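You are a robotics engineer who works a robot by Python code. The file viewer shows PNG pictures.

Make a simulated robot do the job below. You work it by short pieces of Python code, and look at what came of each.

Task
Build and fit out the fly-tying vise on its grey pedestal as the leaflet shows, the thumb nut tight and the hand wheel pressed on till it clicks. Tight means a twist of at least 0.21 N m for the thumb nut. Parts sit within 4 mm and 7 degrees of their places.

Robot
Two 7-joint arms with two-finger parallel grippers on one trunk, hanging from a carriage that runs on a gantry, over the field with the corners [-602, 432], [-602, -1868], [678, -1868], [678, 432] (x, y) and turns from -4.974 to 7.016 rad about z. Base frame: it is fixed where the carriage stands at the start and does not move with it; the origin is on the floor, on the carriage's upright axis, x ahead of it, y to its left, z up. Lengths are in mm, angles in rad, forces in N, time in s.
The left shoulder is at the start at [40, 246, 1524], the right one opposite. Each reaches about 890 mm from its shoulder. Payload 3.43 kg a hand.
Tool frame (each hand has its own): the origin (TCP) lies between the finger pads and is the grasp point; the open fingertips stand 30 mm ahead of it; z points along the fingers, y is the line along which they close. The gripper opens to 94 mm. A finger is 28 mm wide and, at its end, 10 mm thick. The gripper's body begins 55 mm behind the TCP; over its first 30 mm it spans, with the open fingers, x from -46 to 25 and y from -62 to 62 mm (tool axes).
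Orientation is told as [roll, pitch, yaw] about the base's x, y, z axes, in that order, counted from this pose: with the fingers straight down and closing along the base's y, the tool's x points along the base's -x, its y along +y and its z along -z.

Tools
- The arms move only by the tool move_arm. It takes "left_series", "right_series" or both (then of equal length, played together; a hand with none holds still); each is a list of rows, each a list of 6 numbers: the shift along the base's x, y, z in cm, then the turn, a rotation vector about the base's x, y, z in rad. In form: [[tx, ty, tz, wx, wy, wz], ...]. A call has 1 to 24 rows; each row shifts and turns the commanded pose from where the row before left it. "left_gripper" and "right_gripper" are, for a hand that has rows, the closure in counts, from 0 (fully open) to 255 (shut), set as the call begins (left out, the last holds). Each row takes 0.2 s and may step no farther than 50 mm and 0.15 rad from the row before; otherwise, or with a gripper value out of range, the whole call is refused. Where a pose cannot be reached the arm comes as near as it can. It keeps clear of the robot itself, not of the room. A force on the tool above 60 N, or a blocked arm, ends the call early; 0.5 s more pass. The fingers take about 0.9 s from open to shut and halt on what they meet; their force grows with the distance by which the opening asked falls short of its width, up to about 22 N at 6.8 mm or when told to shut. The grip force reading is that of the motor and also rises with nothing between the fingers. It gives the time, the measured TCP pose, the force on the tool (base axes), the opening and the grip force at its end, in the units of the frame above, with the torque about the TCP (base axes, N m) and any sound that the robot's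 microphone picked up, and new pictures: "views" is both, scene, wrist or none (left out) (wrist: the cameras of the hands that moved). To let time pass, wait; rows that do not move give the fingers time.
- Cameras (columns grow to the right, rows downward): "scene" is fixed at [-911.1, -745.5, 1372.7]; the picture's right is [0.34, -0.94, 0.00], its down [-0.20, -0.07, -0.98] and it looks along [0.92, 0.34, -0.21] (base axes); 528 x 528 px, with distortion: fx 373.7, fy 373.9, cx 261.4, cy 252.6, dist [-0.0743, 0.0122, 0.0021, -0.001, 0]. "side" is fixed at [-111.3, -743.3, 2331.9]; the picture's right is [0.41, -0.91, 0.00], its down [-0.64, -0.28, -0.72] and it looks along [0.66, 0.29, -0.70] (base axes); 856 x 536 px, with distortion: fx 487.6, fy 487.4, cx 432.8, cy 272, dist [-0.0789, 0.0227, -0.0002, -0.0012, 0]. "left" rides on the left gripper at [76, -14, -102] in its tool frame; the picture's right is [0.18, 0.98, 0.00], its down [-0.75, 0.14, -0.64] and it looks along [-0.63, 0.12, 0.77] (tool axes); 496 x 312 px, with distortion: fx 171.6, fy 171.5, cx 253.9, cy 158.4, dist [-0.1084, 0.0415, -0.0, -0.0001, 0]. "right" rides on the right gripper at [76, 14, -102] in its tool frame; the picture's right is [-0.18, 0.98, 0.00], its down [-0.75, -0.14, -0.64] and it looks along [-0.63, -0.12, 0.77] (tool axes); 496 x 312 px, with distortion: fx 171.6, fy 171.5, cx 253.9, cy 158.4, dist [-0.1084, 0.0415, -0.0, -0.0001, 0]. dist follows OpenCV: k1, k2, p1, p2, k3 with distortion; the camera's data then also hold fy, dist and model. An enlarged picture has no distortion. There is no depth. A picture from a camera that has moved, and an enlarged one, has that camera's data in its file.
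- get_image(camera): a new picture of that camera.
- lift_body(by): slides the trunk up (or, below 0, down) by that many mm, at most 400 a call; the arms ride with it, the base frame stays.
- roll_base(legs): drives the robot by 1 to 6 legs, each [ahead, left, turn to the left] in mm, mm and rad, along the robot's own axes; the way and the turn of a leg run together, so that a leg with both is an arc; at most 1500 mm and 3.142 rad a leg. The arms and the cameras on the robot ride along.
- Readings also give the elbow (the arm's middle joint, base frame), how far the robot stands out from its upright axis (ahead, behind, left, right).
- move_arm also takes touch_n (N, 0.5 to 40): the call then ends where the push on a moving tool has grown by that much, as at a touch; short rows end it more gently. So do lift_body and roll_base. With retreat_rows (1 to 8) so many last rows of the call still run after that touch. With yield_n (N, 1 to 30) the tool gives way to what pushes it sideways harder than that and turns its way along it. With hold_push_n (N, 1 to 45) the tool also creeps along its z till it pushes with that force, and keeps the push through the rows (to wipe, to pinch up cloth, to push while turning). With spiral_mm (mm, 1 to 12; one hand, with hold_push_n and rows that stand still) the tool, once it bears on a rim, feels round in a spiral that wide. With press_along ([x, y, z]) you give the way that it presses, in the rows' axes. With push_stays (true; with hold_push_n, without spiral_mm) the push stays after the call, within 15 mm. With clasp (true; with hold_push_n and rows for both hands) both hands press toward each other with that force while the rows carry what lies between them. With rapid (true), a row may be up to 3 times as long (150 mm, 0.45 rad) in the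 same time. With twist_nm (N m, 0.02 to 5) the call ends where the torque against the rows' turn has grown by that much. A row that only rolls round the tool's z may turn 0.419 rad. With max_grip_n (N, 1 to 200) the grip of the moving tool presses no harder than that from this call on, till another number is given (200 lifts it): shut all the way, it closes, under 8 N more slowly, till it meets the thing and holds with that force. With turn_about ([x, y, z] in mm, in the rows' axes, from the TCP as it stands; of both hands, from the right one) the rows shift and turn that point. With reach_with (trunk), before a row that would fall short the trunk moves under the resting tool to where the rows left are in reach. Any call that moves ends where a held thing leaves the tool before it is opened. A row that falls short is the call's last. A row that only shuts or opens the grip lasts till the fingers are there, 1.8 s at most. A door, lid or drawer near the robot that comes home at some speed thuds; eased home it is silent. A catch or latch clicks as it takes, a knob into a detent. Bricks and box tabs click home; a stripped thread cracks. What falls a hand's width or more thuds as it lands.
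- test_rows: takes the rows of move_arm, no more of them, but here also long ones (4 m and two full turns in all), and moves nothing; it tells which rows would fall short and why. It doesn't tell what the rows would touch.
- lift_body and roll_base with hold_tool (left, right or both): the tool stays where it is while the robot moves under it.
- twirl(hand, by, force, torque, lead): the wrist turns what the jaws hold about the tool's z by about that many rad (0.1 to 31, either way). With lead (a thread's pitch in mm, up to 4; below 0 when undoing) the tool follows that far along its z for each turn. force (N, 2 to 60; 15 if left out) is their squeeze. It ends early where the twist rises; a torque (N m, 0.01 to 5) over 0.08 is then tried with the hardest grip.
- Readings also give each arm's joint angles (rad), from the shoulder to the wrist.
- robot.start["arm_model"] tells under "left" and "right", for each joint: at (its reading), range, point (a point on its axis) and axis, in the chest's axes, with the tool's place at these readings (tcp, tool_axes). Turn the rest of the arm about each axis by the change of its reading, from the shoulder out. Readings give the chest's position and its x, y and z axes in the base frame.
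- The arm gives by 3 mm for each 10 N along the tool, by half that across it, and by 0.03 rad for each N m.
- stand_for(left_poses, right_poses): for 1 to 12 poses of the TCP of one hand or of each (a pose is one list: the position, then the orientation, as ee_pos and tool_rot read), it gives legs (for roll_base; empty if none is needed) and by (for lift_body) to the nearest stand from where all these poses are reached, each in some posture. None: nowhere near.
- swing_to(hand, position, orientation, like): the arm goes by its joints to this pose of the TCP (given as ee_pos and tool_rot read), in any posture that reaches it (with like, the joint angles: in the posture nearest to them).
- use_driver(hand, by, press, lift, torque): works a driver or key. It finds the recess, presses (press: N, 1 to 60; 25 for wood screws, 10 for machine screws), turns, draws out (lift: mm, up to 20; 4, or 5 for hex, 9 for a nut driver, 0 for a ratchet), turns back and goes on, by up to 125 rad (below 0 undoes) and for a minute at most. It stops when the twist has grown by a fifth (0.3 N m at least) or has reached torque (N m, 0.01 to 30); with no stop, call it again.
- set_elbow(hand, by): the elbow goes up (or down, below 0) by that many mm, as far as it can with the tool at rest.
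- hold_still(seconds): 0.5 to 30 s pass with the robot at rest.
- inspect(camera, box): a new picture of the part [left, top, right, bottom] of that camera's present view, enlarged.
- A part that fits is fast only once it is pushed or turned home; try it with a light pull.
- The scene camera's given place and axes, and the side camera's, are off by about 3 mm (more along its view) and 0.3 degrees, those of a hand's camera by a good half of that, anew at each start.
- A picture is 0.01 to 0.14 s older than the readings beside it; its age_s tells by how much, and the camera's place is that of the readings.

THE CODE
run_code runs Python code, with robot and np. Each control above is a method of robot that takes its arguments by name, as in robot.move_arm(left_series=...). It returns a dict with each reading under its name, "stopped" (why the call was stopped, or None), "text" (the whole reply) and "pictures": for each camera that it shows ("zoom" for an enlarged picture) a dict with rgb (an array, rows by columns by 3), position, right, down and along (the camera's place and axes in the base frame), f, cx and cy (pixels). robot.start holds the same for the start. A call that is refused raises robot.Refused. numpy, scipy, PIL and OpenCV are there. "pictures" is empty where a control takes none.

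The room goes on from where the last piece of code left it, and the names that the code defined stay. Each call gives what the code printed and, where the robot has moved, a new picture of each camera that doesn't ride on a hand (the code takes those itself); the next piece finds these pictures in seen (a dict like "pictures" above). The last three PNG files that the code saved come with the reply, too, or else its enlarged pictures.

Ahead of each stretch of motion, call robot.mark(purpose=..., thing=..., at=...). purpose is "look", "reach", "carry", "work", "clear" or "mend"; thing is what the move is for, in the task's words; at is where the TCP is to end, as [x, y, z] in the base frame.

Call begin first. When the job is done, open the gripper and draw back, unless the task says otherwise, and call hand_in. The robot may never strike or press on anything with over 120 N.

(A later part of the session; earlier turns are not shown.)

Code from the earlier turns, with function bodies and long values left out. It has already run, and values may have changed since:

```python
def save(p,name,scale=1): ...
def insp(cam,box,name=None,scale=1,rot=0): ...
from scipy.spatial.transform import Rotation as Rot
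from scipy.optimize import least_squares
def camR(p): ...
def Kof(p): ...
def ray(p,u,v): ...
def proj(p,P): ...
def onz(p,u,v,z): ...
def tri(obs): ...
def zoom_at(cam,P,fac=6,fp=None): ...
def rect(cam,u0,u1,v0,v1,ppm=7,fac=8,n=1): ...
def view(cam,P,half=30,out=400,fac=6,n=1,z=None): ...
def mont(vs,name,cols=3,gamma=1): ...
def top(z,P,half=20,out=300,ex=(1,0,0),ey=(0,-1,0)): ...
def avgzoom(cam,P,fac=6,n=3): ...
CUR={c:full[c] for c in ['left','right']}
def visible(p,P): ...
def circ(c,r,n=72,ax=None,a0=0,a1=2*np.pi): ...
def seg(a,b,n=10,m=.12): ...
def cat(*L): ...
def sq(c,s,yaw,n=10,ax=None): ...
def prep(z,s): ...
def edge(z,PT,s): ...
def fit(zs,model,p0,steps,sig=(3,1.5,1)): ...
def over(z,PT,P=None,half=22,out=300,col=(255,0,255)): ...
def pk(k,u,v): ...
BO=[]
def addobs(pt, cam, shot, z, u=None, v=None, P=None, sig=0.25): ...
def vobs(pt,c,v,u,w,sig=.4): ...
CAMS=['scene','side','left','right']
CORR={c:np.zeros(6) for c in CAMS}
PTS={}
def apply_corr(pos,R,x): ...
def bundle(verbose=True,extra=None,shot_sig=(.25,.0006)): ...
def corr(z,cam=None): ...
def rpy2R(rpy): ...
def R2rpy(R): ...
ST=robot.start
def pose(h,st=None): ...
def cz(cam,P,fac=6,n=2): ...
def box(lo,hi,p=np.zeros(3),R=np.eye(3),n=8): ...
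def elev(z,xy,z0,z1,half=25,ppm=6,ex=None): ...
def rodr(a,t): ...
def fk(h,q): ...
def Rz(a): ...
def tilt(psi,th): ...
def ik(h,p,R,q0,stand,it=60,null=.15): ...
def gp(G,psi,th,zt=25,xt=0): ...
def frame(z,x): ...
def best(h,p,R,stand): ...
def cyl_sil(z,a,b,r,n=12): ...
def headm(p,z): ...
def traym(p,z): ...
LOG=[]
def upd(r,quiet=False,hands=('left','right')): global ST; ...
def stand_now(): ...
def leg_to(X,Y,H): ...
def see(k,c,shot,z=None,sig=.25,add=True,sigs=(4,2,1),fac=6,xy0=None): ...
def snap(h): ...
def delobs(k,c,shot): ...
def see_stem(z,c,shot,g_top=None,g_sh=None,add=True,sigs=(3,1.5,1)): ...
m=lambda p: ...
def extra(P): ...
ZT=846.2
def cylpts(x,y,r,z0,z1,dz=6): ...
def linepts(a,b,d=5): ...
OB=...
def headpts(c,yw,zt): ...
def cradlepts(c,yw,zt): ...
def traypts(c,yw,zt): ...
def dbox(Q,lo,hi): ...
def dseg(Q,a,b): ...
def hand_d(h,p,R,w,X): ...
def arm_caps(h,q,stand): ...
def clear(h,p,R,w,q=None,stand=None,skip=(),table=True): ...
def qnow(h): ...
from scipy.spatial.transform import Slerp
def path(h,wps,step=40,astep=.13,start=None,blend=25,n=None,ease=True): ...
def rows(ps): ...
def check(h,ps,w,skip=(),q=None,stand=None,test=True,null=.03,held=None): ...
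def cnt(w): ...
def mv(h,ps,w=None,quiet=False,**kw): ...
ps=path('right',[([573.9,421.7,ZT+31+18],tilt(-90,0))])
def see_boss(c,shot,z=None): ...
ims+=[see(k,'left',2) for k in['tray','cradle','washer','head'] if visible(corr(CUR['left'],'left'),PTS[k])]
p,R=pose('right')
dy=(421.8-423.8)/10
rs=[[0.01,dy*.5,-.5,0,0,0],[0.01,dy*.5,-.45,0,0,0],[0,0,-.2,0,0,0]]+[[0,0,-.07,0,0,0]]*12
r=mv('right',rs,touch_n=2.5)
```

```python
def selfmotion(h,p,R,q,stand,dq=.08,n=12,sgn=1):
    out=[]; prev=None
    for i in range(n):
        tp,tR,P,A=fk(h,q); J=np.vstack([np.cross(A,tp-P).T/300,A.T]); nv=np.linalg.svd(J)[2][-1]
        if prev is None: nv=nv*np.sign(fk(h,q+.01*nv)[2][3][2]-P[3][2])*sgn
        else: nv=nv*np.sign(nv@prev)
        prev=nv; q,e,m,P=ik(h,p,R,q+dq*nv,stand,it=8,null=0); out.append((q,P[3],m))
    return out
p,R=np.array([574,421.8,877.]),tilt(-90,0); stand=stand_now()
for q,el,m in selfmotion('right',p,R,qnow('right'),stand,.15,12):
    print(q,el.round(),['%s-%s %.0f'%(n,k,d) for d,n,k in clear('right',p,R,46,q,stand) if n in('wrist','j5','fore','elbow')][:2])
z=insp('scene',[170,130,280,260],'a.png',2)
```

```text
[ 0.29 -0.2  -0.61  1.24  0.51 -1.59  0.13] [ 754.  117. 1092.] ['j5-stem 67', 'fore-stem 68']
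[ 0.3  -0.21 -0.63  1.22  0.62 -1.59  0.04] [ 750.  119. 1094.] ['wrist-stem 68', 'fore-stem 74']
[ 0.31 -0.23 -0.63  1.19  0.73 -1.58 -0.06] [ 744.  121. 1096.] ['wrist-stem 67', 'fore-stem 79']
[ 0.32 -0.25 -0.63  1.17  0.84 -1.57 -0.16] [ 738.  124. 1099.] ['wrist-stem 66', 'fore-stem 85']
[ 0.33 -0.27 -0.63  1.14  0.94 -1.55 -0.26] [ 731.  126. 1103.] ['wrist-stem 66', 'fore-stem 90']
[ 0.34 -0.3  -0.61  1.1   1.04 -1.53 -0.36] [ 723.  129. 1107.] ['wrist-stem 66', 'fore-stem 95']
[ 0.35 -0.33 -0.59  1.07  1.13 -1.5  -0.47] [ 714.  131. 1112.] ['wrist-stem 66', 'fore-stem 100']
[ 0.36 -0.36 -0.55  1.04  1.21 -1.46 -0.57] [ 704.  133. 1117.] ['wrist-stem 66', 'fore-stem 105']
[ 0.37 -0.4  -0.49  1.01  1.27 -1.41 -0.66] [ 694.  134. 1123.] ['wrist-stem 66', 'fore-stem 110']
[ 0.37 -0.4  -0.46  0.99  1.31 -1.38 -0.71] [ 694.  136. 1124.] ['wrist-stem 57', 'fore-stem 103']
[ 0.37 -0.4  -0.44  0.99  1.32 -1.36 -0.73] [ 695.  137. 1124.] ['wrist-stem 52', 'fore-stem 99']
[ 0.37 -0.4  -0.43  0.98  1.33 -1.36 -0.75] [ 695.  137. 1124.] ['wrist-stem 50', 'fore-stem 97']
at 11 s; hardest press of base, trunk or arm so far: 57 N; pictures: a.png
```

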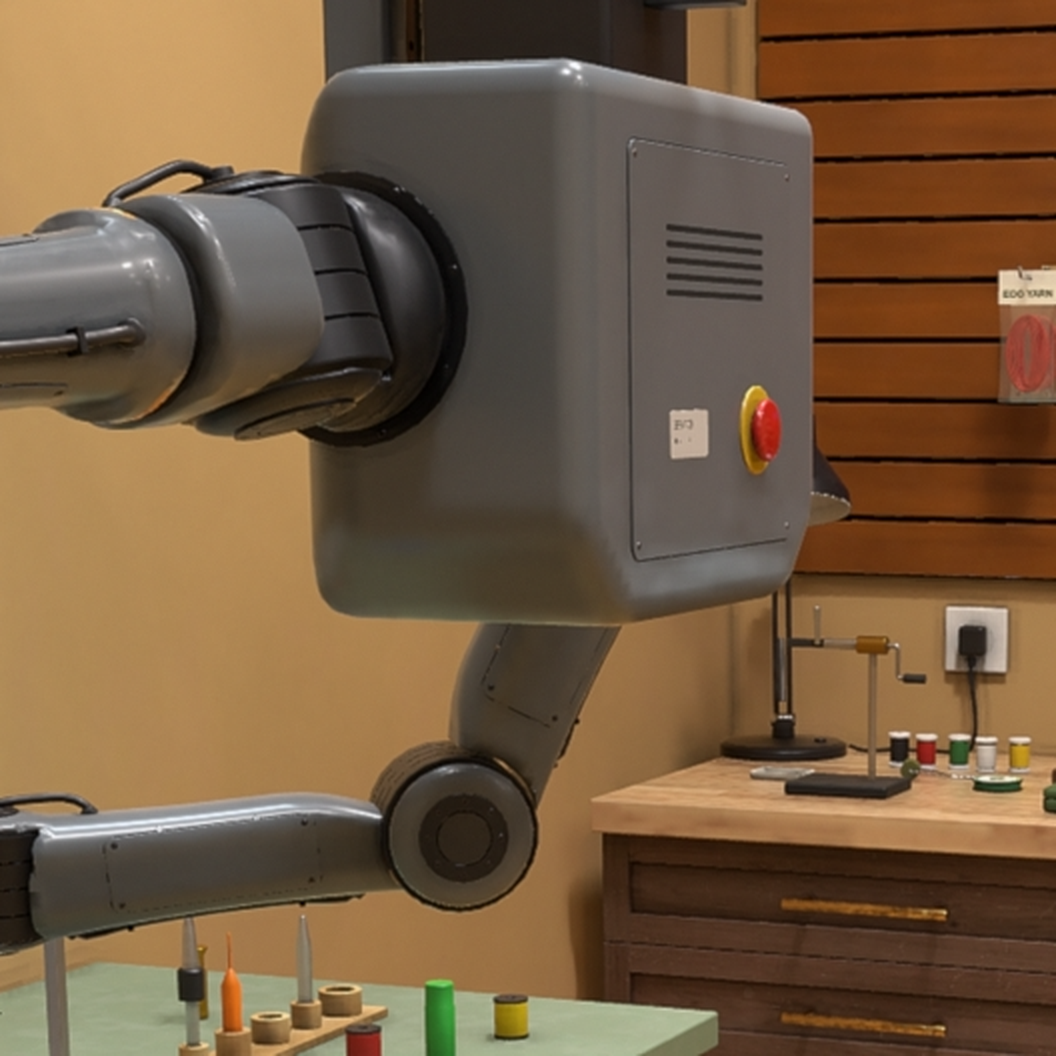

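```python
for q,el,m in selfmotion('right',p,R,qnow('right'),stand,.15,12,sgn=-1):
    print(q,el.round(),['%s-%s %.0f'%(n,k,d) for d,n,k in clear('right',p,R,46,q,stand) if n in('wrist','j5','fore','elbow')][:2])
for dx in(0,4,8,12):
    print(dx,ik('right',p+[dx,0,0],R,qnow('right'),stand,it=10,null=0)[0].round(3).tolist())
print(ik('right',*pose('right'),qnow('right'),stand,it=10,null=0)[0].round(3).tolist(), ST['right_joint angles'])
print([ (l['right_joint angles'],l['right_ee_pos']) for l in LOG])
```

```text
[ 0.28 -0.18 -0.58  1.26  0.29 -1.6   0.32] [ 761.  115. 1089.] ['j5-stem 52', 'fore-stem 56']
[ 0.28 -0.18 -0.57  1.27  0.17 -1.6   0.42] [ 764.  115. 1088.] ['j5-stem 45', 'fore-stem 49']
[ 0.28 -0.17 -0.55  1.27  0.06 -1.6   0.51] [ 766.  115. 1088.] ['j5-stem 37', 'fore-stem 43']
[ 0.28 -0.17 -0.53  1.27 -0.06 -1.6   0.61] [ 767.  116. 1088.] ['j5-stem 31', 'fore-stem 36']
[ 0.28 -0.17 -0.5   1.27 -0.17 -1.6   0.7 ] [ 768.  117. 1088.] ['j5-stem 24', 'fore-stem 30']
[ 0.29 -0.17 -0.48  1.26 -0.29 -1.6   0.8 ] [ 769.  120. 1089.] ['j5-stem 18', 'fore-stem 23']
[ 0.3  -0.17 -0.47  1.25 -0.4  -1.59  0.89] [ 769.  123. 1090.] ['j5-stem 13', 'fore-stem 17']
[ 0.31 -0.17 -0.45  1.24 -0.51 -1.59  0.99] [ 770.  127. 1092.] ['j5-stem 9', 'fore-stem 12']
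[ 0.33 -0.17 -0.43  1.22 -0.62 -1.58  1.09] [ 770.  132. 1094.] ['j5-stem 7', 'fore-stem 7']
[ 0.35 -0.17 -0.42  1.19 -0.73 -1.58  1.18] [ 770.  138. 1096.] ['fore-stem 3', 'j5-stem 6']
[ 0.37 -0.17 -0.41  1.17 -0.84 -1.57  1.28] [ 771.  144. 1099.] ['fore-stem 0', 'j5-stem 7']
[ 0.39 -0.16 -0.41  1.14 -0.94 -1.55  1.38] [ 772.  152. 1103.] ['fore-stem -2', 'j5-stem 9']
0 [0.285, -0.191, -0.601, 1.251, 0.399, -1.594, 0.228]
4 [0.281, -0.184, -0.596, 1.261, 0.397, -1.597, 0.224]
8 [0.277, -0.178, -0.592, 1.271, 0.396, -1.6, 0.219]
12 [0.272, -0.171, -0.587, 1.28, 0.395, -1.603, 0.214]
[0.285, -0.181, -0.602, 1.268, 0.401, -1.611, 0.227] [0.288, -0.183, -0.602, 1.262, 0.401, -1.609, 0.229]
[([0.375, -0.126, -0.7, 1.525, 0.436, -1.925, 0.284], [571.7, 420.6, 1118.6]), ([0.377, -0.126, -0.7, 1.527, 0.435, -1.927, 0.286], [570.9, 419.9, 995.4]), ([0.298, -0.183, -0.614, 1.286, 0.407, -1.646, 0.232], [573.8, 423.8, 893.4]), ([0.288, -0.183, -0.602, 1.262, 0.401, -1.609, 0.229], [578.2, 422.1, 880.6])]
at 11 s; hardest press of base, trunk or arm so far: 57 N; pictures: none, as the robot has not moved
```

```python
robot.mark(purpose='mend',thing='white ring (free the upper arm from the trunk)',at=[582,422,878])
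r=mv('right',[[0.8,0,0,0,0,0]],44)
if 'leant' not in r['text'] or r['right_joint angles'][1]>-0.181:
    robot.mark(purpose='reach',thing='white ring',at=[582,422,877])
    r=mv('right',[[0.03,0,-.07,0,0,0]]*9,touch_n=2.5)
```

```text
t=11.9 stopped=None
  right [585.3 422.  880. ] rpy [-0.001, 0.002, 1.569] F [-0.6, 0.0, 0.0] T [-0.02, -0.02, -0.03] open 43.9 grip 0.1 
     q [ 0.28 -0.17 -0.59  1.28  0.4  -1.61  0.22] elbow [767.6, 114.3, 1090.2]
  text: right joints allow a turn about the tool's z of: [0.349, -6.109] | the right upper arm leant on something, up to 18 N | hardest press of base, trunk or arm so far: 57 N
t=13.1 stopped=stopped in row 3 (right hand): the force on the tool changed by as much as was asked; the commanded pose now lies on the row's line, as far along as the tool got
  right [585.5 422.5 879.6] rpy [0.0, -0.001, 1.571] F [-0.2, -0.8, -0.4] T [-0.01, -0.01, -0.03] open 44.0 grip 0.1 
     q [ 0.28 -0.17 -0.59  1.28  0.4  -1.61  0.22] elbow [767.6, 114.3, 1090.2]
  text: right joints allow a turn about the tool's z of: [0.349, -6.109] | hardest press of base, trunk or arm so far: 57 N | stopped in row 3 (right hand): the force on the tool changed by as much as was asked; the commanded pose now lies on the row's line, as far along as the tool got
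at 13 s; hardest press of base, trunk or arm so far: 57 N; pictures: scene, side
```

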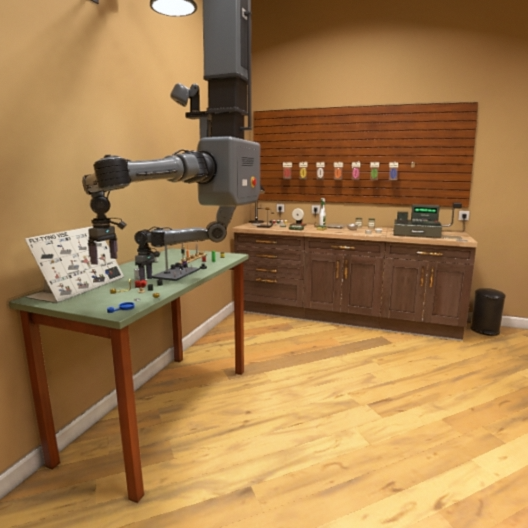

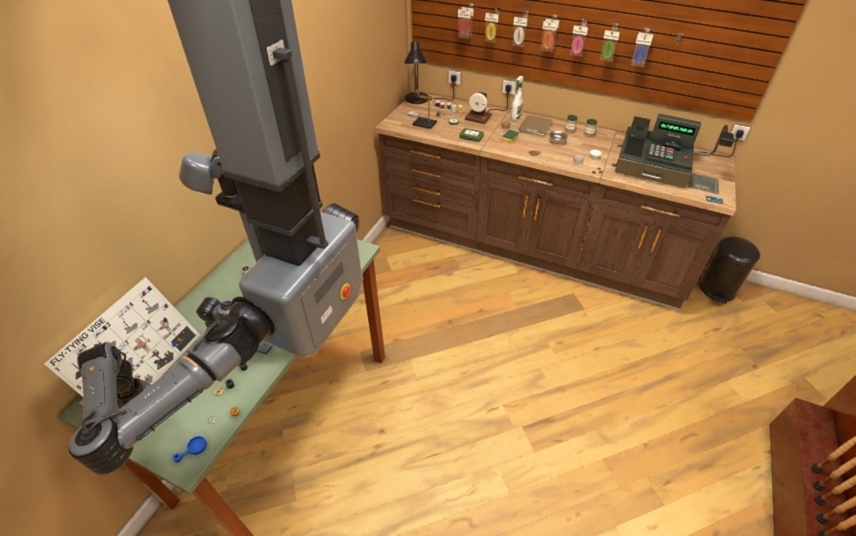

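```python
def fingers(h,zt=30,st=None,hw=13.5):
    p,R=pose(h,st); w=(st or ST)[h+'_opening']/2
    return cat(box([-hw,w,5],[hw,w+10,zt],p,R),box([-hw,-w-10,5],[hw,-w,zt],p,R))
P=np.array([585,422,855.])
z=cz('right',P,3); z2=cz('scene',P)
mont([over(z,fingers('right'),P=P,half=45,out=600),over(z2,fingers('right'),P=P,half=45,out=600)],'a.png',2,.7)
see('ring','right',3,add=False);
```

```text
ring right d [-0.62  0.57] [11.01  5.55] 0.38
at 13 s; hardest press of base, trunk or arm so far: 57 N; pictures: a.png
```

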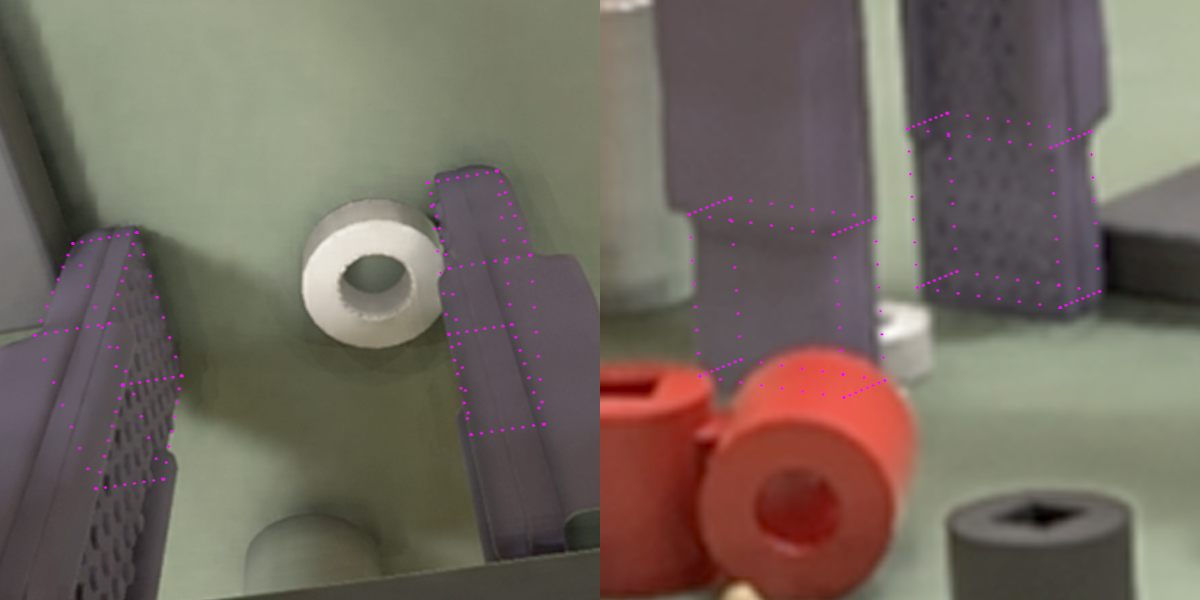

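```python
robot.mark(purpose='reach',thing='white ring',at=[585,422,880])
r=mv('right',[[0,0,.07,0,0,0]]+[[0]*6]*4,0)
p,R=pose('right'); P=p+R@[0,0,25]; z=cz('right',P,4)
def inhand_circ(h,z,c0,rr,R0=None):
    pass
zt=PTS['ring'][2]
m=lambda q:cat(circ([q[0],q[1],zt],11.1),circ([q[0],q[1],zt],5.35)); q,s=fit(z,m,P[:2],[1,1],sig=(4,2,1)); print(q,s,R.T@(np.array([*q,zt])-p))
save(over(z,m(q),half=25,out=500),'a.png')
```

```text
t=14.8 stopped=None
  right [584.8 422.8 879.6] rpy [0.0, 0.001, 1.571] F [0.2, 0.4, -0.5] T [0.02, -0.01, 0.01] open 19.4 grip 21.5 
     q [ 0.28 -0.17 -0.59  1.28  0.4  -1.61  0.22] elbow [764.0, 114.8, 1085.5]
  text: right joints allow a turn about the tool's z of: [0.349, -6.109] | hardest press of base, trunk or arm so far: 57 N
[585.35 422.18] 0.3435729712851333 [ 0.6  -0.55 25.49]
at 15 s; hardest press of base, trunk or arm so far: 57 N; pictures: scene, side, a.png
```

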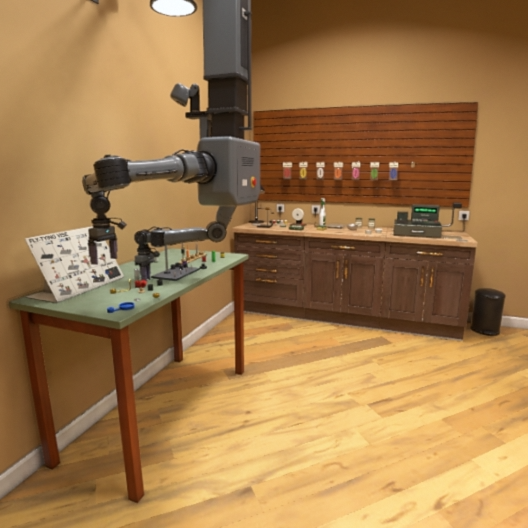

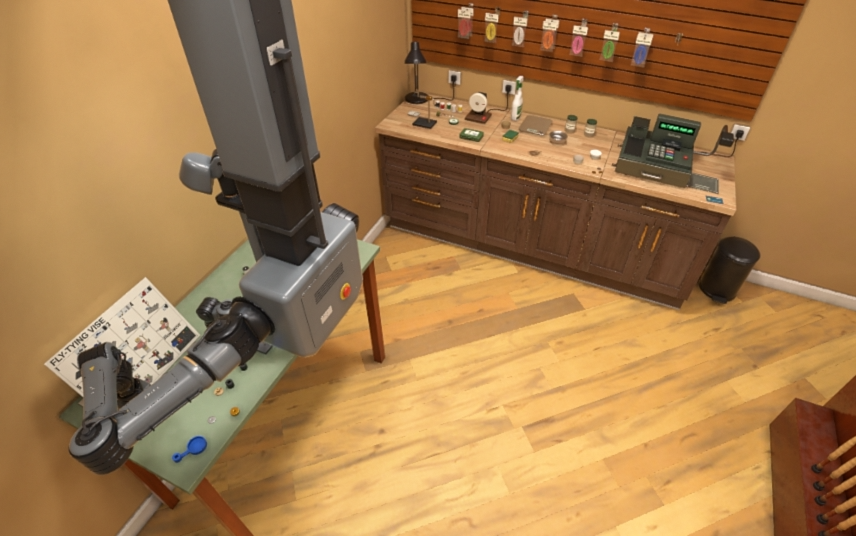

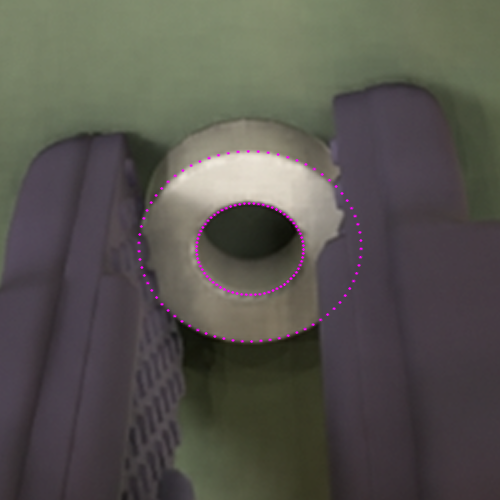

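```python
TIP=31.8
def addtool(pt,h,z,P,sig=.1):
    # in-hand observation, kept in the tool frame (free of reading noise)
    p,R=pose(h); nom=z['nom']; d=np.array(P)-z['position']; d/=np.linalg.norm(d)
    BO[:]=[b for b in BO if b[0]!=pt]; BO.append((pt,h,'T',R.T@(nom[0]-p),nom[1]@R,camR(z)@d,sig)); PTS[pt]=R.T@(np.array(P)-p); TOOLP[pt]=PTS[pt].copy()
TOOLP={}
addtool('T_ring','right',z,[*q,zt])
import inspect as _i
def bundle(verbose=True,shot_sig=(.3,.0008)):
    names=sorted({b[0] for b in BO if sum(1 for a in BO if a[0]==b[0])>1 or b[0] in TOOLP}); obs=[b for b in BO if b[0] in names]
    shots=sorted({(b[1],b[2]) for b in obs if b[1] in('left','right') and b[2]!='T'},key=str)
    x0=np.concatenate([CORR[c] for c in CAMS]+[np.zeros(6*len(shots))]+[PTS[n] for n in names]); ns=24+6*len(shots)
    pri=np.concatenate([[2,2,4,.004,.004,.004]]*2+[[1.2,1.2,2,.0022,.0022,.0022]]*2+[[shot_sig[0]]*3+[shot_sig[1]]*3]*len(shots))
    idx={n:i for i,n in enumerate(names)}; si={s:i for i,s in enumerate(shots)}
    ci=np.array([CAMS.index(b[1]) for b in obs]); sj=np.array([si.get((b[1],b[2]),-1) for b in obs]); pi=np.array([idx[b[0]] for b in obs])
    pos=np.array([b[3] for b in obs]); RR=np.array([b[4] for b in obs]); dc=np.array([b[5] for b in obs]); sg=np.array([b[6] for b in obs])
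    def raw(x):
        C=x[:24].reshape(4,6)[ci]+np.vstack([x[24:ns].reshape(-1,6),np.zeros((1,6))])[sj]; X=x[ns:].reshape(-1,3)[pi]
        Q=np.einsum('nij,nj->ni',RR,X-pos)-C[:,:3]; Q=Rot.from_rotvec(C[:,3:]).apply(Q)
        return Q-dc*np.sum(Q*dc,1)[:,None]
    def res(x):
        P={n:x[ns+3*i:ns+3*i+3] for n,i in idx.items()}; r=list(extra(P))
        for n in TOOLP: r+=[P[n][1]/.15,(P[n][2]-TOOLP[n][2])/2]
        return np.concatenate([(raw(x)/sg[:,None]).ravel(),x[:ns]/pri,r])
    s=least_squares(res,x0,x_scale=np.concatenate([pri,np.ones(3*len(names))]),loss='soft_l1',f_scale=2,max_nfev=25)
    cov=np.linalg.pinv(s.jac.T@s.jac); sd=np.sqrt(np.diag(cov))
    for i,c in enumerate(CAMS):
        CORR[c]=s.x[6*i:6*i+6].copy()
        if verbose and c in('left','right'): print(c,CORR[c][:3],CORR[c][3:]*1000,'sd',sd[6*i:6*i+3],sd[6*i+3:6*i+6]*1000)
    e=np.linalg.norm(raw(s.x),axis=1)
    for n,i in idx.items():
        PTS[n]=s.x[ns+3*i:ns+3*i+3].copy()
        if verbose and (verbose is True or n in verbose): print(n,PTS[n],'sd',sd[ns+3*i:ns+3*i+3],' '.join('%s%s:%.1f'%(b[1][:2],b[2],ee) for b,ee in zip(obs,e) if b[0]==n))
    return {s_:s.x[24+6*i:30+6*i] for s_,i in si.items()}
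OB.pop('ring',None)
def check(h,ps,w,skip=(),q=None,stand=None,test=True,null=.01,held=None,trace=False):
    q=qnow(h) if q is None else q; stand=stand_now() if stand is None else stand; worst={}; mg=9; em=0; j2=9
    fine=[ps[0]]
    for a,b in zip(ps[:-1],ps[1:]): fine+=[((a[0]+b[0])/2,Slerp([0,1],Rot.from_matrix([a[1],b[1]]))(.5).as_matrix()),b]
    for i,(p,R) in enumerate(fine):
        q,e,m,P=ik(h,p,R,q,stand,it=14,null=null); mg=min(mg,m); em=max(em,e)
        if i>1 or len(fine)<4: j2=min(j2,q[1])
        if trace and i%4==0: print('   ',i//2,q,P[3].round(),round(e,1))
        cl=clear(h,p,R,w,q,stand,skip)[:6]
        if held is not None:
            X=held@R.T+p
            for k,Y in OB.items():
                if k not in skip and np.linalg.norm(Y.mean(0)-p)<350: cl.append((float(np.min(np.linalg.norm(X[:,None]-Y[None],axis=2))),'held',k))
        for d,n,k in cl:
            if d<worst.get((n,k),(1e9,))[0]: worst[n,k]=(d,i/2)
    print('rows',len(ps)-1,'ik err %.1f margin %.2f J2min %.2f'%(em,mg,j2),'q',q,'elbow',P[3].round())
    print('  clear:',['%s-%s %.0f@%g'%(n,k,d,i) for (n,k),(d,i) in sorted(worst.items(),key=lambda a:a[1][0])[:7]])
    if test and len(ps)<=25:
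        t=robot.test_rows(**{h+'_series':rows(ps)}); print('  test:',t['text'].replace('\n',' | '))
    return q
def Ry(a): return rodr(np.array([0,1.,0]),np.radians(a))
R0=tilt(-90,0); RP=frame([-1,0,0],[0,-1,0])
psR=path('right',[([585,421,930],R0),([590,420,1040],Ry(15)@R0),([660,390,1125],Ry(45)@R0),([790,360,1120],Ry(75)@R0),([915,340,1080],RP)],blend=30)
for nl in(0,.03): check('right',psR,22,null=nl,trace=True,test=nl==0)
```

```text
0 [ 0.28 -0.17 -0.59  1.28  0.4  -1.61  0.22] [ 764.  114. 1088.] 0.0
    2 [ 0.29 -0.14 -0.61  1.46  0.41 -1.77  0.22] [ 775.  117. 1087.] 0.0
    4 [ 0.26 -0.19 -0.49  1.67  0.42 -1.91  0.13] [ 763.  110. 1087.] 0.0
    6 [ 0.19 -0.3  -0.27  1.87  0.42 -2.01 -0.06] [ 731.   88. 1089.] 12.0
    8 [ 0.18 -0.4  -0.02  2.01  0.45 -2.01 -0.28] [ 707.   84. 1098.] 103.2
    10 [ 0.25 -0.4   0.27  2.08  0.53 -2.01 -0.53] [ 715.  106. 1101.] 253.3
    12 [ 0.44 -0.4   0.74  2.1   0.4  -2.01 -0.68] [ 727.  156. 1120.] 436.6
    14 [ 0.72 -0.4   1.28  1.94  0.13 -2.01 -0.73] [ 735.  219. 1162.] 476.2
    16 [ 0.81 -0.19  1.53  1.69  0.02 -2.01 -0.75] [ 806.  245. 1167.] 508.6
rows 17 ik err 513.5 margin 0.00 J2min -0.40 q [ 0.81 -0.13  1.56  1.62  0.01 -2.01 -0.76] elbow [ 825.  246. 1166.]
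  clear: ['finger-table 2@0', 'finger-ped 13@0.5', 'finger-sleeve 35@0', 'finger-stem 43@10.5', 'body-sleeve 44@0', 'j5-stem 50@0', 'body-stem 52@4.5']
  test: every row is in reach
    0 [ 0.28 -0.17 -0.59  1.28  0.39 -1.61  0.22] [ 764.  114. 1088.] 0.0
    2 [ 0.29 -0.14 -0.61  1.46  0.4  -1.77  0.23] [ 775.  117. 1087.] 0.0
    4 [ 0.26 -0.18 -0.49  1.67  0.43 -1.91  0.12] [ 763.  110. 1087.] 0.0
    6 [ 0.2  -0.27 -0.3   1.86  0.5  -2.01 -0.1 ] [ 739.   92. 1088.] 15.6
    8 [ 0.18 -0.4  -0.03  2.01  0.46 -2.01 -0.28] [ 706.   85. 1098.] 101.1
    10 [ 0.25 -0.4   0.26  2.08  0.54 -2.01 -0.53] [ 715.  105. 1101.] 251.2
    12 [ 0.43 -0.4   0.72  2.09  0.41 -2.01 -0.69] [ 726.  154. 1118.] 430.2
    14 [ 0.71 -0.4   1.26  1.94  0.14 -2.01 -0.74] [ 735.  216. 1160.] 473.4
    16 [ 0.81 -0.19  1.52  1.69  0.02 -2.01 -0.76] [ 806.  244. 1166.] 508.7
rows 17 ik err 513.5 margin 0.00 J2min -0.40 q [ 0.81 -0.13  1.56  1.62  0.01 -2.01 -0.76] elbow [ 825.  245. 1165.]
  clear: ['finger-table 2@0', 'finger-ped 13@0.5', 'finger-sleeve 35@0', 'finger-stem 43@10.5', 'body-sleeve 44@0', 'j5-stem 49@0', 'body-stem 52@4.5']
at 15 s; hardest press of base, trunk or arm so far: 57 N; pictures: scene, side
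```

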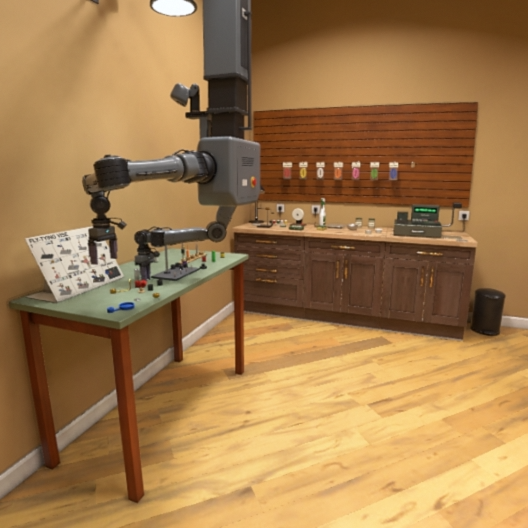

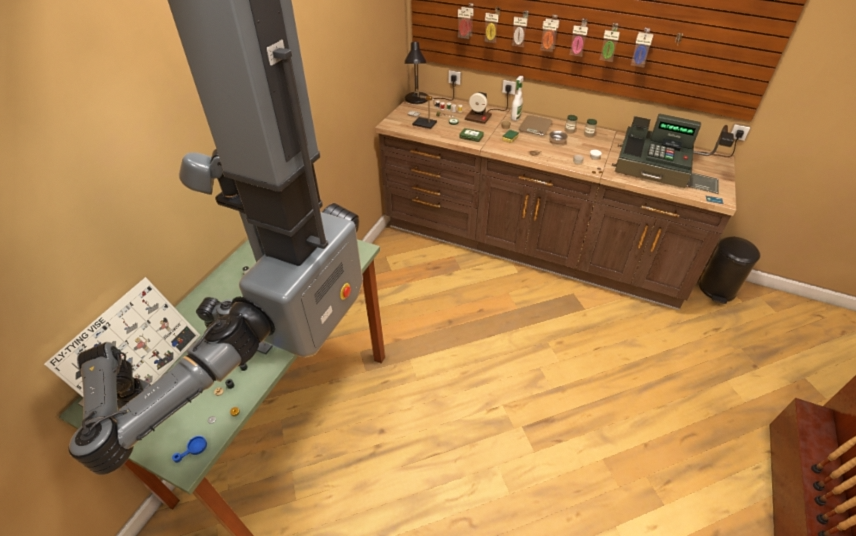

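```python
def check_swing(h,q0,q1,w,stand=None,skip=(),trace=True):
    stand=stand_now() if stand is None else stand; worst={}; C=Rz(stand[3])
    for t in np.linspace(0,1,21):
        q=q0+(q1-q0)*t; tp,tR,P,A=fk(h,q); p=C@tp+stand[:3]; R=C@tR
        if trace and round(t*20)%2==0: print('   %.1f'%t,p.round(),R[:,2],q[1].round(2))
        for d,n,k in clear(h,p,R,w,q,stand,skip)[:6]:
            if d<worst.get((n,k),(1e9,))[0]: worst[n,k]=(d,t)
    print('  clear:',['%s-%s %.0f@%.2f'%(n,k,d,i) for (n,k),(d,i) in sorted(worst.items(),key=lambda a:a[1][0])[:7]])
stand=stand_now()
psR=path('right',[([590,425,1000],R0)]); q1=check('right',psR,22,null=0)
for pp in([915,340,1080],):
    q2,e,m,P=ik('right',pp,RP,[.9,1.,-1.6,1.8,0,.8,-.8],stand); print(q2,e,m,P[3])
    check_swing('right',q1,q2,22)
```

```text
rows 5 ik err 0.0 margin 0.06 J2min -0.16 q [ 0.37 -0.1  -0.67  1.57  0.42 -1.95  0.27] elbow [ 787.  142. 1095.]
  clear: ['finger-table 2@0', 'finger-ped 13@0.5', 'finger-sleeve 34@1', 'body-sleeve 44@0', 'j5-stem 50@0', 'fore-stem 54@0', 'body-stem 61@3.5']
  test: every row is in reach
[ 1.32  1.1  -2.54  1.4   1.31  1.18 -3.  ] 3.8846921646729253 0.0 [1134.14  155.4  1332.31]
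   0.0 [ 590.  425. 1000.] [ 0. -0. -1.] -0.1
   0.1 [ 596.  492. 1006.] [ 0.06  0.38 -0.92] 0.02
   0.2 [ 605.  547. 1025.] [ 0.06  0.69 -0.72] 0.14
   0.3 [ 618.  586. 1052.] [ 0.    0.9  -0.45] 0.26
   0.4 [ 633.  605. 1080.] [-0.13  0.98 -0.16] 0.38
   0.5 [ 655.  603. 1101.] [-0.31  0.95  0.08] 0.5
   0.6 [ 685.  581. 1113.] [-0.51  0.83  0.23] 0.62
   0.7 [ 726.  543. 1114.] [-0.71  0.65  0.28] 0.74
   0.8 [ 780.  489. 1106.] [-0.87  0.44  0.24] 0.86
   0.9 [ 844.  421. 1093.] [-0.97  0.22  0.13] 0.98
   1.0 [ 915.  340. 1080.] [-1. -0.  0.] 1.1
  clear: ['j5-stem -21@0.40', 'fore-stem -2@0.45', 'wrist-stem 5@0.50', 'wrist-jaw 28@0.80', 'finger-leaflet 47@0.35', 'cam-stem 49@0.20', 'j5-jaw 54@0.75']
at 15 s; hardest press of base, trunk or arm so far: 57 N; pictures: scene, side
```

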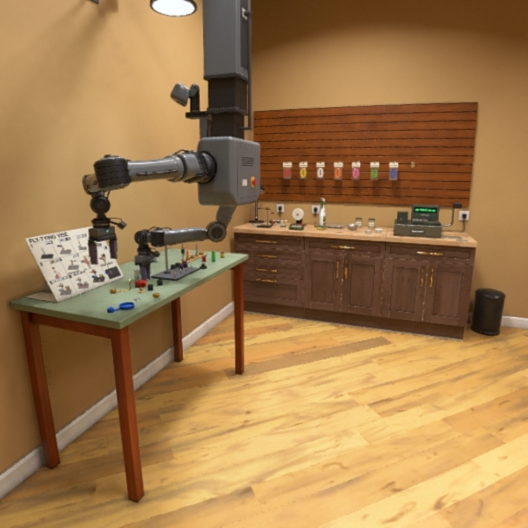

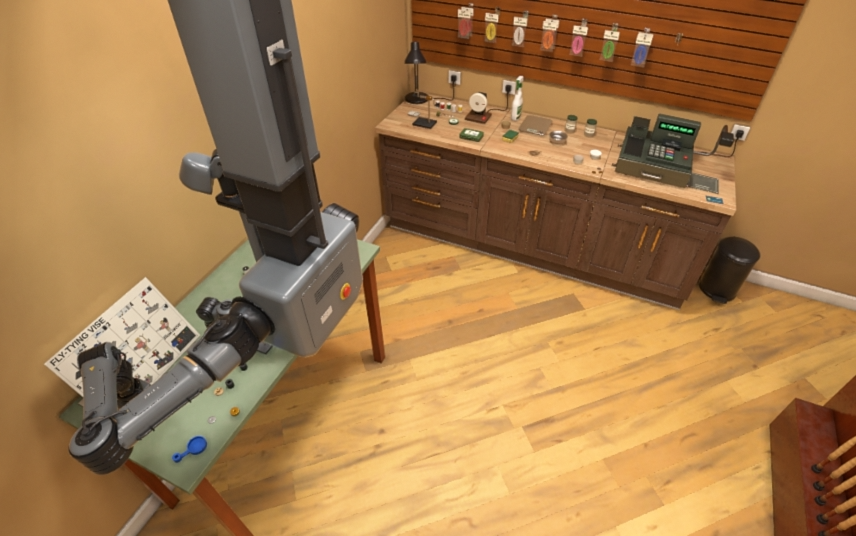

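```python
for pp,RR in(([900,330,1100],tilt(180,45)),([900,300,1120],tilt(170,30)),([900,330,1130],tilt(180,55))):
    for g in([1.3,.9,-1.5,1.8,-.8,.2,-2.],):
        q2,e,m,P=ik('right',pp,RR,g,stand,null=.03); print(q2,e,m,P[3])
        check_swing('right',q1,q2,22,trace=pp[2]==1100)
```

```text
[ 1.22  1.48 -1.51  2.   -0.91  0.53 -2.55] 4.787588494138707e-13 0.450850308535661 [1174.05   58.32 1379.11]
   0.0 [ 590.  425. 1000.] [ 0. -0. -1.] -0.1
   0.1 [ 627.  498. 1021.] [ 0.09  0.36 -0.93] 0.06
   0.2 [ 650.  554. 1055.] [ 0.08  0.63 -0.77] 0.22
   0.3 [ 663.  587. 1086.] [-0.03  0.8  -0.61] 0.37
   0.4 [ 672.  598. 1106.] [-0.18  0.85 -0.5 ] 0.53
   0.5 [ 687.  589. 1110.] [-0.35  0.81 -0.47] 0.69
   0.6 [ 715.  563. 1103.] [-0.48  0.71 -0.52] 0.85
   0.7 [ 756.  521. 1090.] [-0.57  0.55 -0.61] 1.0
   0.8 [ 806.  467. 1082.] [-0.62  0.37 -0.69] 1.16
   0.9 [ 857.  402. 1084.] [-0.66  0.18 -0.73] 1.32
   1.0 [ 900.  330. 1100.] [-0.71 -0.   -0.71] 1.48
  clear: ['cam-stem 46@0.15', 'body-stem 63@0.00', 'j5-stem 68@0.15', 'fore-stem 76@0.10', 'finger-sleeve 82@0.05', 'finger-stem 86@0.00', 'finger-leaflet 86@0.35']
[ 1.29  1.56 -1.45  2.27 -1.04  0.23 -2.24] 1.5443152491494015e-13 0.24616103254909305 [1178.28   31.69 1393.46]
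  clear: ['cam-stem 56@0.15', 'body-stem 63@0.00', 'j5-stem 77@0.10', 'fore-stem 82@0.05', 'finger-sleeve 82@0.00', 'finger-stem 86@0.00', 'finger-leaflet 106@0.20']
[ 1.16  1.52 -1.45  1.98 -0.83  0.72 -2.54] 3.525526462201973e-13 0.4571743434382092 [1176.48   44.34 1383.38]
  clear: ['cam-stem 43@0.15', 'j5-stem 63@0.15', 'body-stem 63@0.00', 'fore-stem 74@0.10', 'finger-sleeve 80@0.05', 'finger-stem 86@0.00', 'finger-leaflet 86@0.25']
at 15 s; hardest press of base, trunk or arm so far: 57 N; pictures: none, as the robot has not moved
```

```python
pp,RR=np.array([890,345,1110.]),tilt(175,55)
psR=path('right',[([590,428,1005],R0)]); q1=check('right',psR,22,null=0)
q2,e,m,P=ik('right',pp,RR,[1.3,.9,-1.5,1.8,-.8,.2,-2.],stand,null=.03); print(q2,e,m,P[3]); check_swing('right',q1,q2,22,trace=False)
robot.mark(purpose='carry',thing='white ring',at=pp.tolist())
r=mv('right',psR)
check_swing('right',qnow('right'),q2,22,trace=False)
if not r['stopped'] and abs(qnow('right')-q1).max()<.25:
    r=upd(robot.swing_to(hand='right',position=pp.tolist(),orientation=R2rpy(RR).tolist(),like=q2.tolist()),hands=('right',))
save(snap('right'),'a.png',2)
```

```text
rows 5 ik err 0.0 margin 0.05 J2min -0.16 q [ 0.38 -0.1  -0.66  1.56  0.42 -1.96  0.26] elbow [ 786.  146. 1097.]
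  clear: ['finger-table 2@0', 'finger-ped 13@0.5', 'finger-sleeve 34@2', 'body-sleeve 44@0', 'j5-stem 50@0.5', 'fore-stem 54@0', 'body-stem 62@3.5']
  test: every row is in reach
[ 1.1   1.5  -1.46  1.97 -0.7   0.64 -2.46] 2.2252378285158732e-13 0.539058670022138 [1175.25   50.32 1376.89]
  clear: ['cam-stem 43@0.15', 'j5-stem 63@0.20', 'body-stem 65@0.00', 'fore-stem 75@0.15', 'finger-sleeve 84@0.05', 'finger-stem 87@0.00', 'finger-leaflet 89@0.25']
t=16.3 stopped=None
  right [ 590.5  427.4 1006.1] rpy [0.0, 0.001, 1.571] F [0.3, 0.3, 0.4] T [-0.01, -0.01, 0.0] open 19.4 grip 22.2 
     q [ 0.37 -0.11 -0.64  1.57  0.35 -1.96  0.31] elbow [783.6, 144.5, 1093.3]
  text: right joints allow a turn about the tool's z of: [2.967, 0.0] | hardest press of base, trunk or arm so far: 57 N
  clear: ['cam-stem 44@0.15', 'body-stem 65@0.00', 'j5-stem 66@0.20', 'fore-stem 76@0.15', 'finger-sleeve 85@0.05', 'finger-stem 86@0.00', 'finger-leaflet 88@0.25']
Traceback (most recent call last):
  File "code37", line 8, in <module>
    r=upd(robot.swing_to(hand='right',position=pp.tolist(),orientation=R2rpy(RR).tolist(),like=q2.tolist()),hands=('right',))
          ~~~~~~~~~~~~~~^^^^^^^^^^^^^^^^^^^^^^^^^^^^^^^^^^^^^^^^^^^^^^^^^^^^^^^^^^^^^^^^^^^^^^^^^^^^^^^^^^^
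Refused: it found no way there; nothing moved
at 16 s; hardest press of base, trunk or arm so far: 57 N; pictures: scene, side
```

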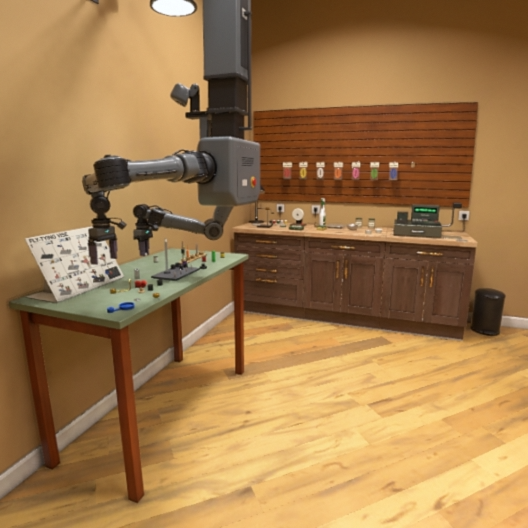

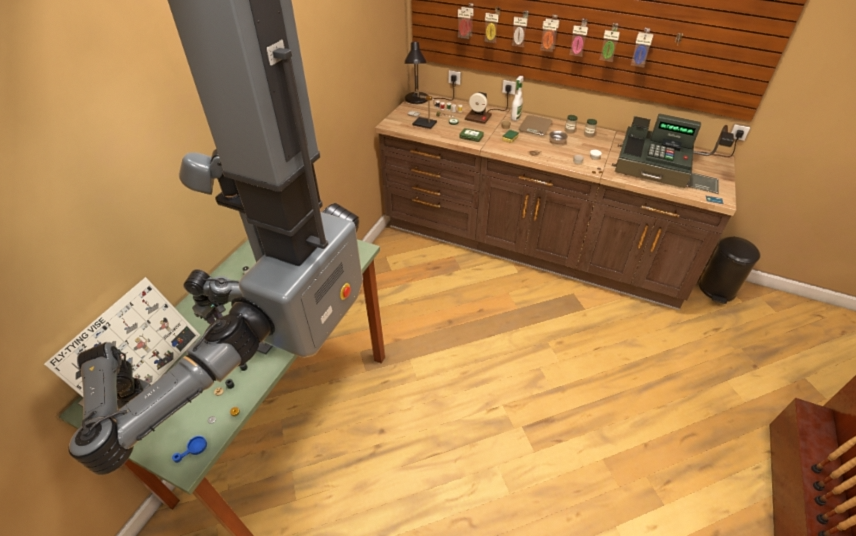

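```python
def bow(h,q0,q1,stand):
    C=Rz(stand[3]); X=np.array([C@fk(h,q0+(q1-q0)*t)[0]+stand[:3] for t in np.linspace(0,1,21)]); return dseg(X,X[0],X[-1]).max(), min(X[0,2],X[-1,2])-X[:,2].min()
q1=qnow('right'); print(bow('right',q1,q2,stand))
for pp in([890,345,1110],[900,390,1110],[920,420,1100]):
  for RR_ in((175,55),(150,55),(170,35),(140,40),(120,45)):
    for g in([1.1,1.,-1.5,1.8,-.8,.2,-2.],[.5,1.,-1.0,1.8,0,.2,-2.]):
        q2,e,m,P=ik('right',pp,tilt(*RR_),g,stand,null=.0); print(pp,RR_,q2,round(e,1),round(m,2),np.round(bow('right',q1,q2,stand)))
```

```text
(np.float64(205.73016124373981), np.float64(0.0))
[890, 345, 1110] (175, 55) [ 1.09  1.5  -1.45  1.97 -0.71  0.64 -2.46] 0.0 0.54 [205.   0.]
[890, 345, 1110] (175, 55) [ 0.72  1.48 -1.05  1.97 -0.76  0.63 -2.48] 0.0 0.52 [198.   2.]
[890, 345, 1110] (150, 55) [ 0.93  1.67 -1.46  2.2  -0.3   0.29 -2.12] 0.0 0.31 [192.   0.]
[890, 345, 1110] (150, 55) [ 0.46  1.68 -1.03  2.2  -0.23  0.29 -2.1 ] 0.0 0.31 [184.   8.]
[890, 345, 1110] (170, 35) [ 1.26  1.46 -1.46  2.11 -0.97  0.29 -2.29] 0.0 0.4 [213.   0.]
[890, 345, 1110] (170, 35) [ 0.84  1.44 -1.    2.11 -1.04  0.27 -2.3 ] 0.0 0.4 [200.   0.]
[890, 345, 1110] (140, 40) [ 1.07  1.63 -1.41  2.31 -0.61 -0.03 -1.87] 0.0 0.2 [197.   0.]
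[890, 345, 1110] (140, 40) [ 0.59  1.64 -0.96  2.31 -0.58 -0.02 -1.86] 0.0 0.2 [183.   1.]
[890, 345, 1110] (120, 45) [ 0.93  1.67 -1.43  2.43 -0.35 -0.35 -1.69] 0.0 0.08 [170.   0.]
[890, 345, 1110] (120, 45) [ 0.41  1.7  -0.95  2.43 -0.28 -0.35 -1.67] 0.0 0.08 [157.   4.]
[900, 390, 1110] (175, 55) [ 1.15  1.39 -1.45  1.81 -0.78  0.69 -2.5 ] 0.0 0.51 [205.   0.]
[900, 390, 1110] (175, 55) [ 0.85  1.36 -1.08  1.8  -0.89  0.66 -2.54] 0.0 0.46 [195.   1.]
[900, 390, 1110] (150, 55) [ 0.98  1.56 -1.42  2.07 -0.37  0.33 -2.1 ] 0.0 0.45 [190.   0.]
[900, 390, 1110] (150, 55) [ 0.56  1.56 -1.    2.07 -0.38  0.33 -2.1 ] 0.0 0.45 [176.   6.]
[900, 390, 1110] (170, 35) [ 1.31  1.35 -1.47  1.95 -1.01  0.33 -2.33] 0.0 0.45 [211.   0.]
[900, 390, 1110] (170, 35) [ 0.95  1.32 -1.05  1.93 -1.13  0.29 -2.37] 0.0 0.34 [195.   0.]
[900, 390, 1110] (140, 40) [ 1.11  1.52 -1.4   2.17 -0.67  0.02 -1.87] 0.0 0.34 [193.   0.]
[900, 390, 1110] (140, 40) [ 0.69  1.51 -0.95  2.17 -0.7   0.01 -1.88] 0.0 0.34 [175.   0.]
[900, 390, 1110] (120, 45) [ 0.99  1.58 -1.39  2.3  -0.44 -0.3  -1.65] 0.0 0.21 [167.   0.]
[900, 390, 1110] (120, 45) [ 0.51  1.58 -0.92  2.3  -0.43 -0.3  -1.65] 0.0 0.21 [147.   3.]
[920, 420, 1100] (175, 55) [ 1.18  1.3  -1.47  1.64 -0.85  0.75 -2.58] 0.0 0.42 [202.   0.]
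[920, 420, 1100] (175, 55) [ 0.94  1.28 -1.15  1.62 -0.98  0.7  -2.64] 0.0 0.36 [193.   1.]
[920, 420, 1100] (150, 55) [ 1.    1.5  -1.42  1.93 -0.41  0.4  -2.13] 0.0 0.58 [187.   0.]
[920, 420, 1100] (150, 55) [ 0.62  1.48 -1.01  1.93 -0.45  0.39 -2.15] 0.0 0.59 [171.   6.]
[920, 420, 1100] (170, 35) [ 1.32  1.29 -1.49  1.79 -1.04  0.37 -2.42] 0.0 0.43 [206.   0.]
[920, 420, 1100] (170, 35) [ 1.01  1.26 -1.1   1.77 -1.17  0.32 -2.47] 0.0 0.3 [191.   0.]
[920, 420, 1100] (140, 40) [ 1.12  1.47 -1.4   2.04 -0.68  0.08 -1.93] 0.0 0.48 [189.   0.]
[920, 420, 1100] (140, 40) [ 0.72  1.45 -0.97  2.03 -0.74  0.06 -1.95] 0.0 0.48 [168.   1.]
[920, 420, 1100] (120, 45) [ 1.    1.53 -1.39  2.18 -0.45 -0.23 -1.68] 0.0 0.33 [164.   0.]
[920, 420, 1100] (120, 45) [ 0.55  1.52 -0.93  2.18 -0.47 -0.23 -1.69] 0.0 0.33 [139.   3.]
at 16 s; hardest press of base, trunk or arm so far: 57 N; pictures: none, as the robot has not moved
```

```python
pp,RR=np.array([900,385,1110.]),tilt(158,55)
q2,e,m,P=ik('right',pp,RR,[.55,1.,-1.0,1.8,0,.2,-2.],stand,null=.0); print(q2,e,m,P[3],bow('right',q1,q2,stand)); check_swing('right',q1,q2,22,trace=False)
robot.mark(purpose='carry',thing='white ring',at=pp.tolist())
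r=upd(robot.swing_to(hand='right',position=pp.tolist(),orientation=R2rpy(RR).tolist(),like=q2.tolist()),hands=('right',))
save(snap('right'),'a.png',2)
```

```text
[ 0.65  1.53 -1.03  2.   -0.5   0.46 -2.22] 2.684610050212995e-13 0.5105520050504713 [1176.93   36.81 1375.06] (np.float64(185.51141865443958), np.float64(3.941881689001093))
  clear: ['cam-stem 17@0.15', 'j5-stem 43@0.20', 'fore-stem 62@0.15', 'body-stem 65@0.00', 'wrist-stem 73@0.35', 'finger-sleeve 77@0.10', 'finger-stem 84@0.05']
Traceback (most recent call last):
  File "code39", line 4, in <module>
    r=upd(robot.swing_to(hand='right',position=pp.tolist(),orientation=R2rpy(RR).tolist(),like=q2.tolist()),hands=('right',))
          ~~~~~~~~~~~~~~^^^^^^^^^^^^^^^^^^^^^^^^^^^^^^^^^^^^^^^^^^^^^^^^^^^^^^^^^^^^^^^^^^^^^^^^^^^^^^^^^^^
Refused: it found no way there; nothing moved
at 16 s; hardest press of base, trunk or arm so far: 57 N; pictures: scene, side
```

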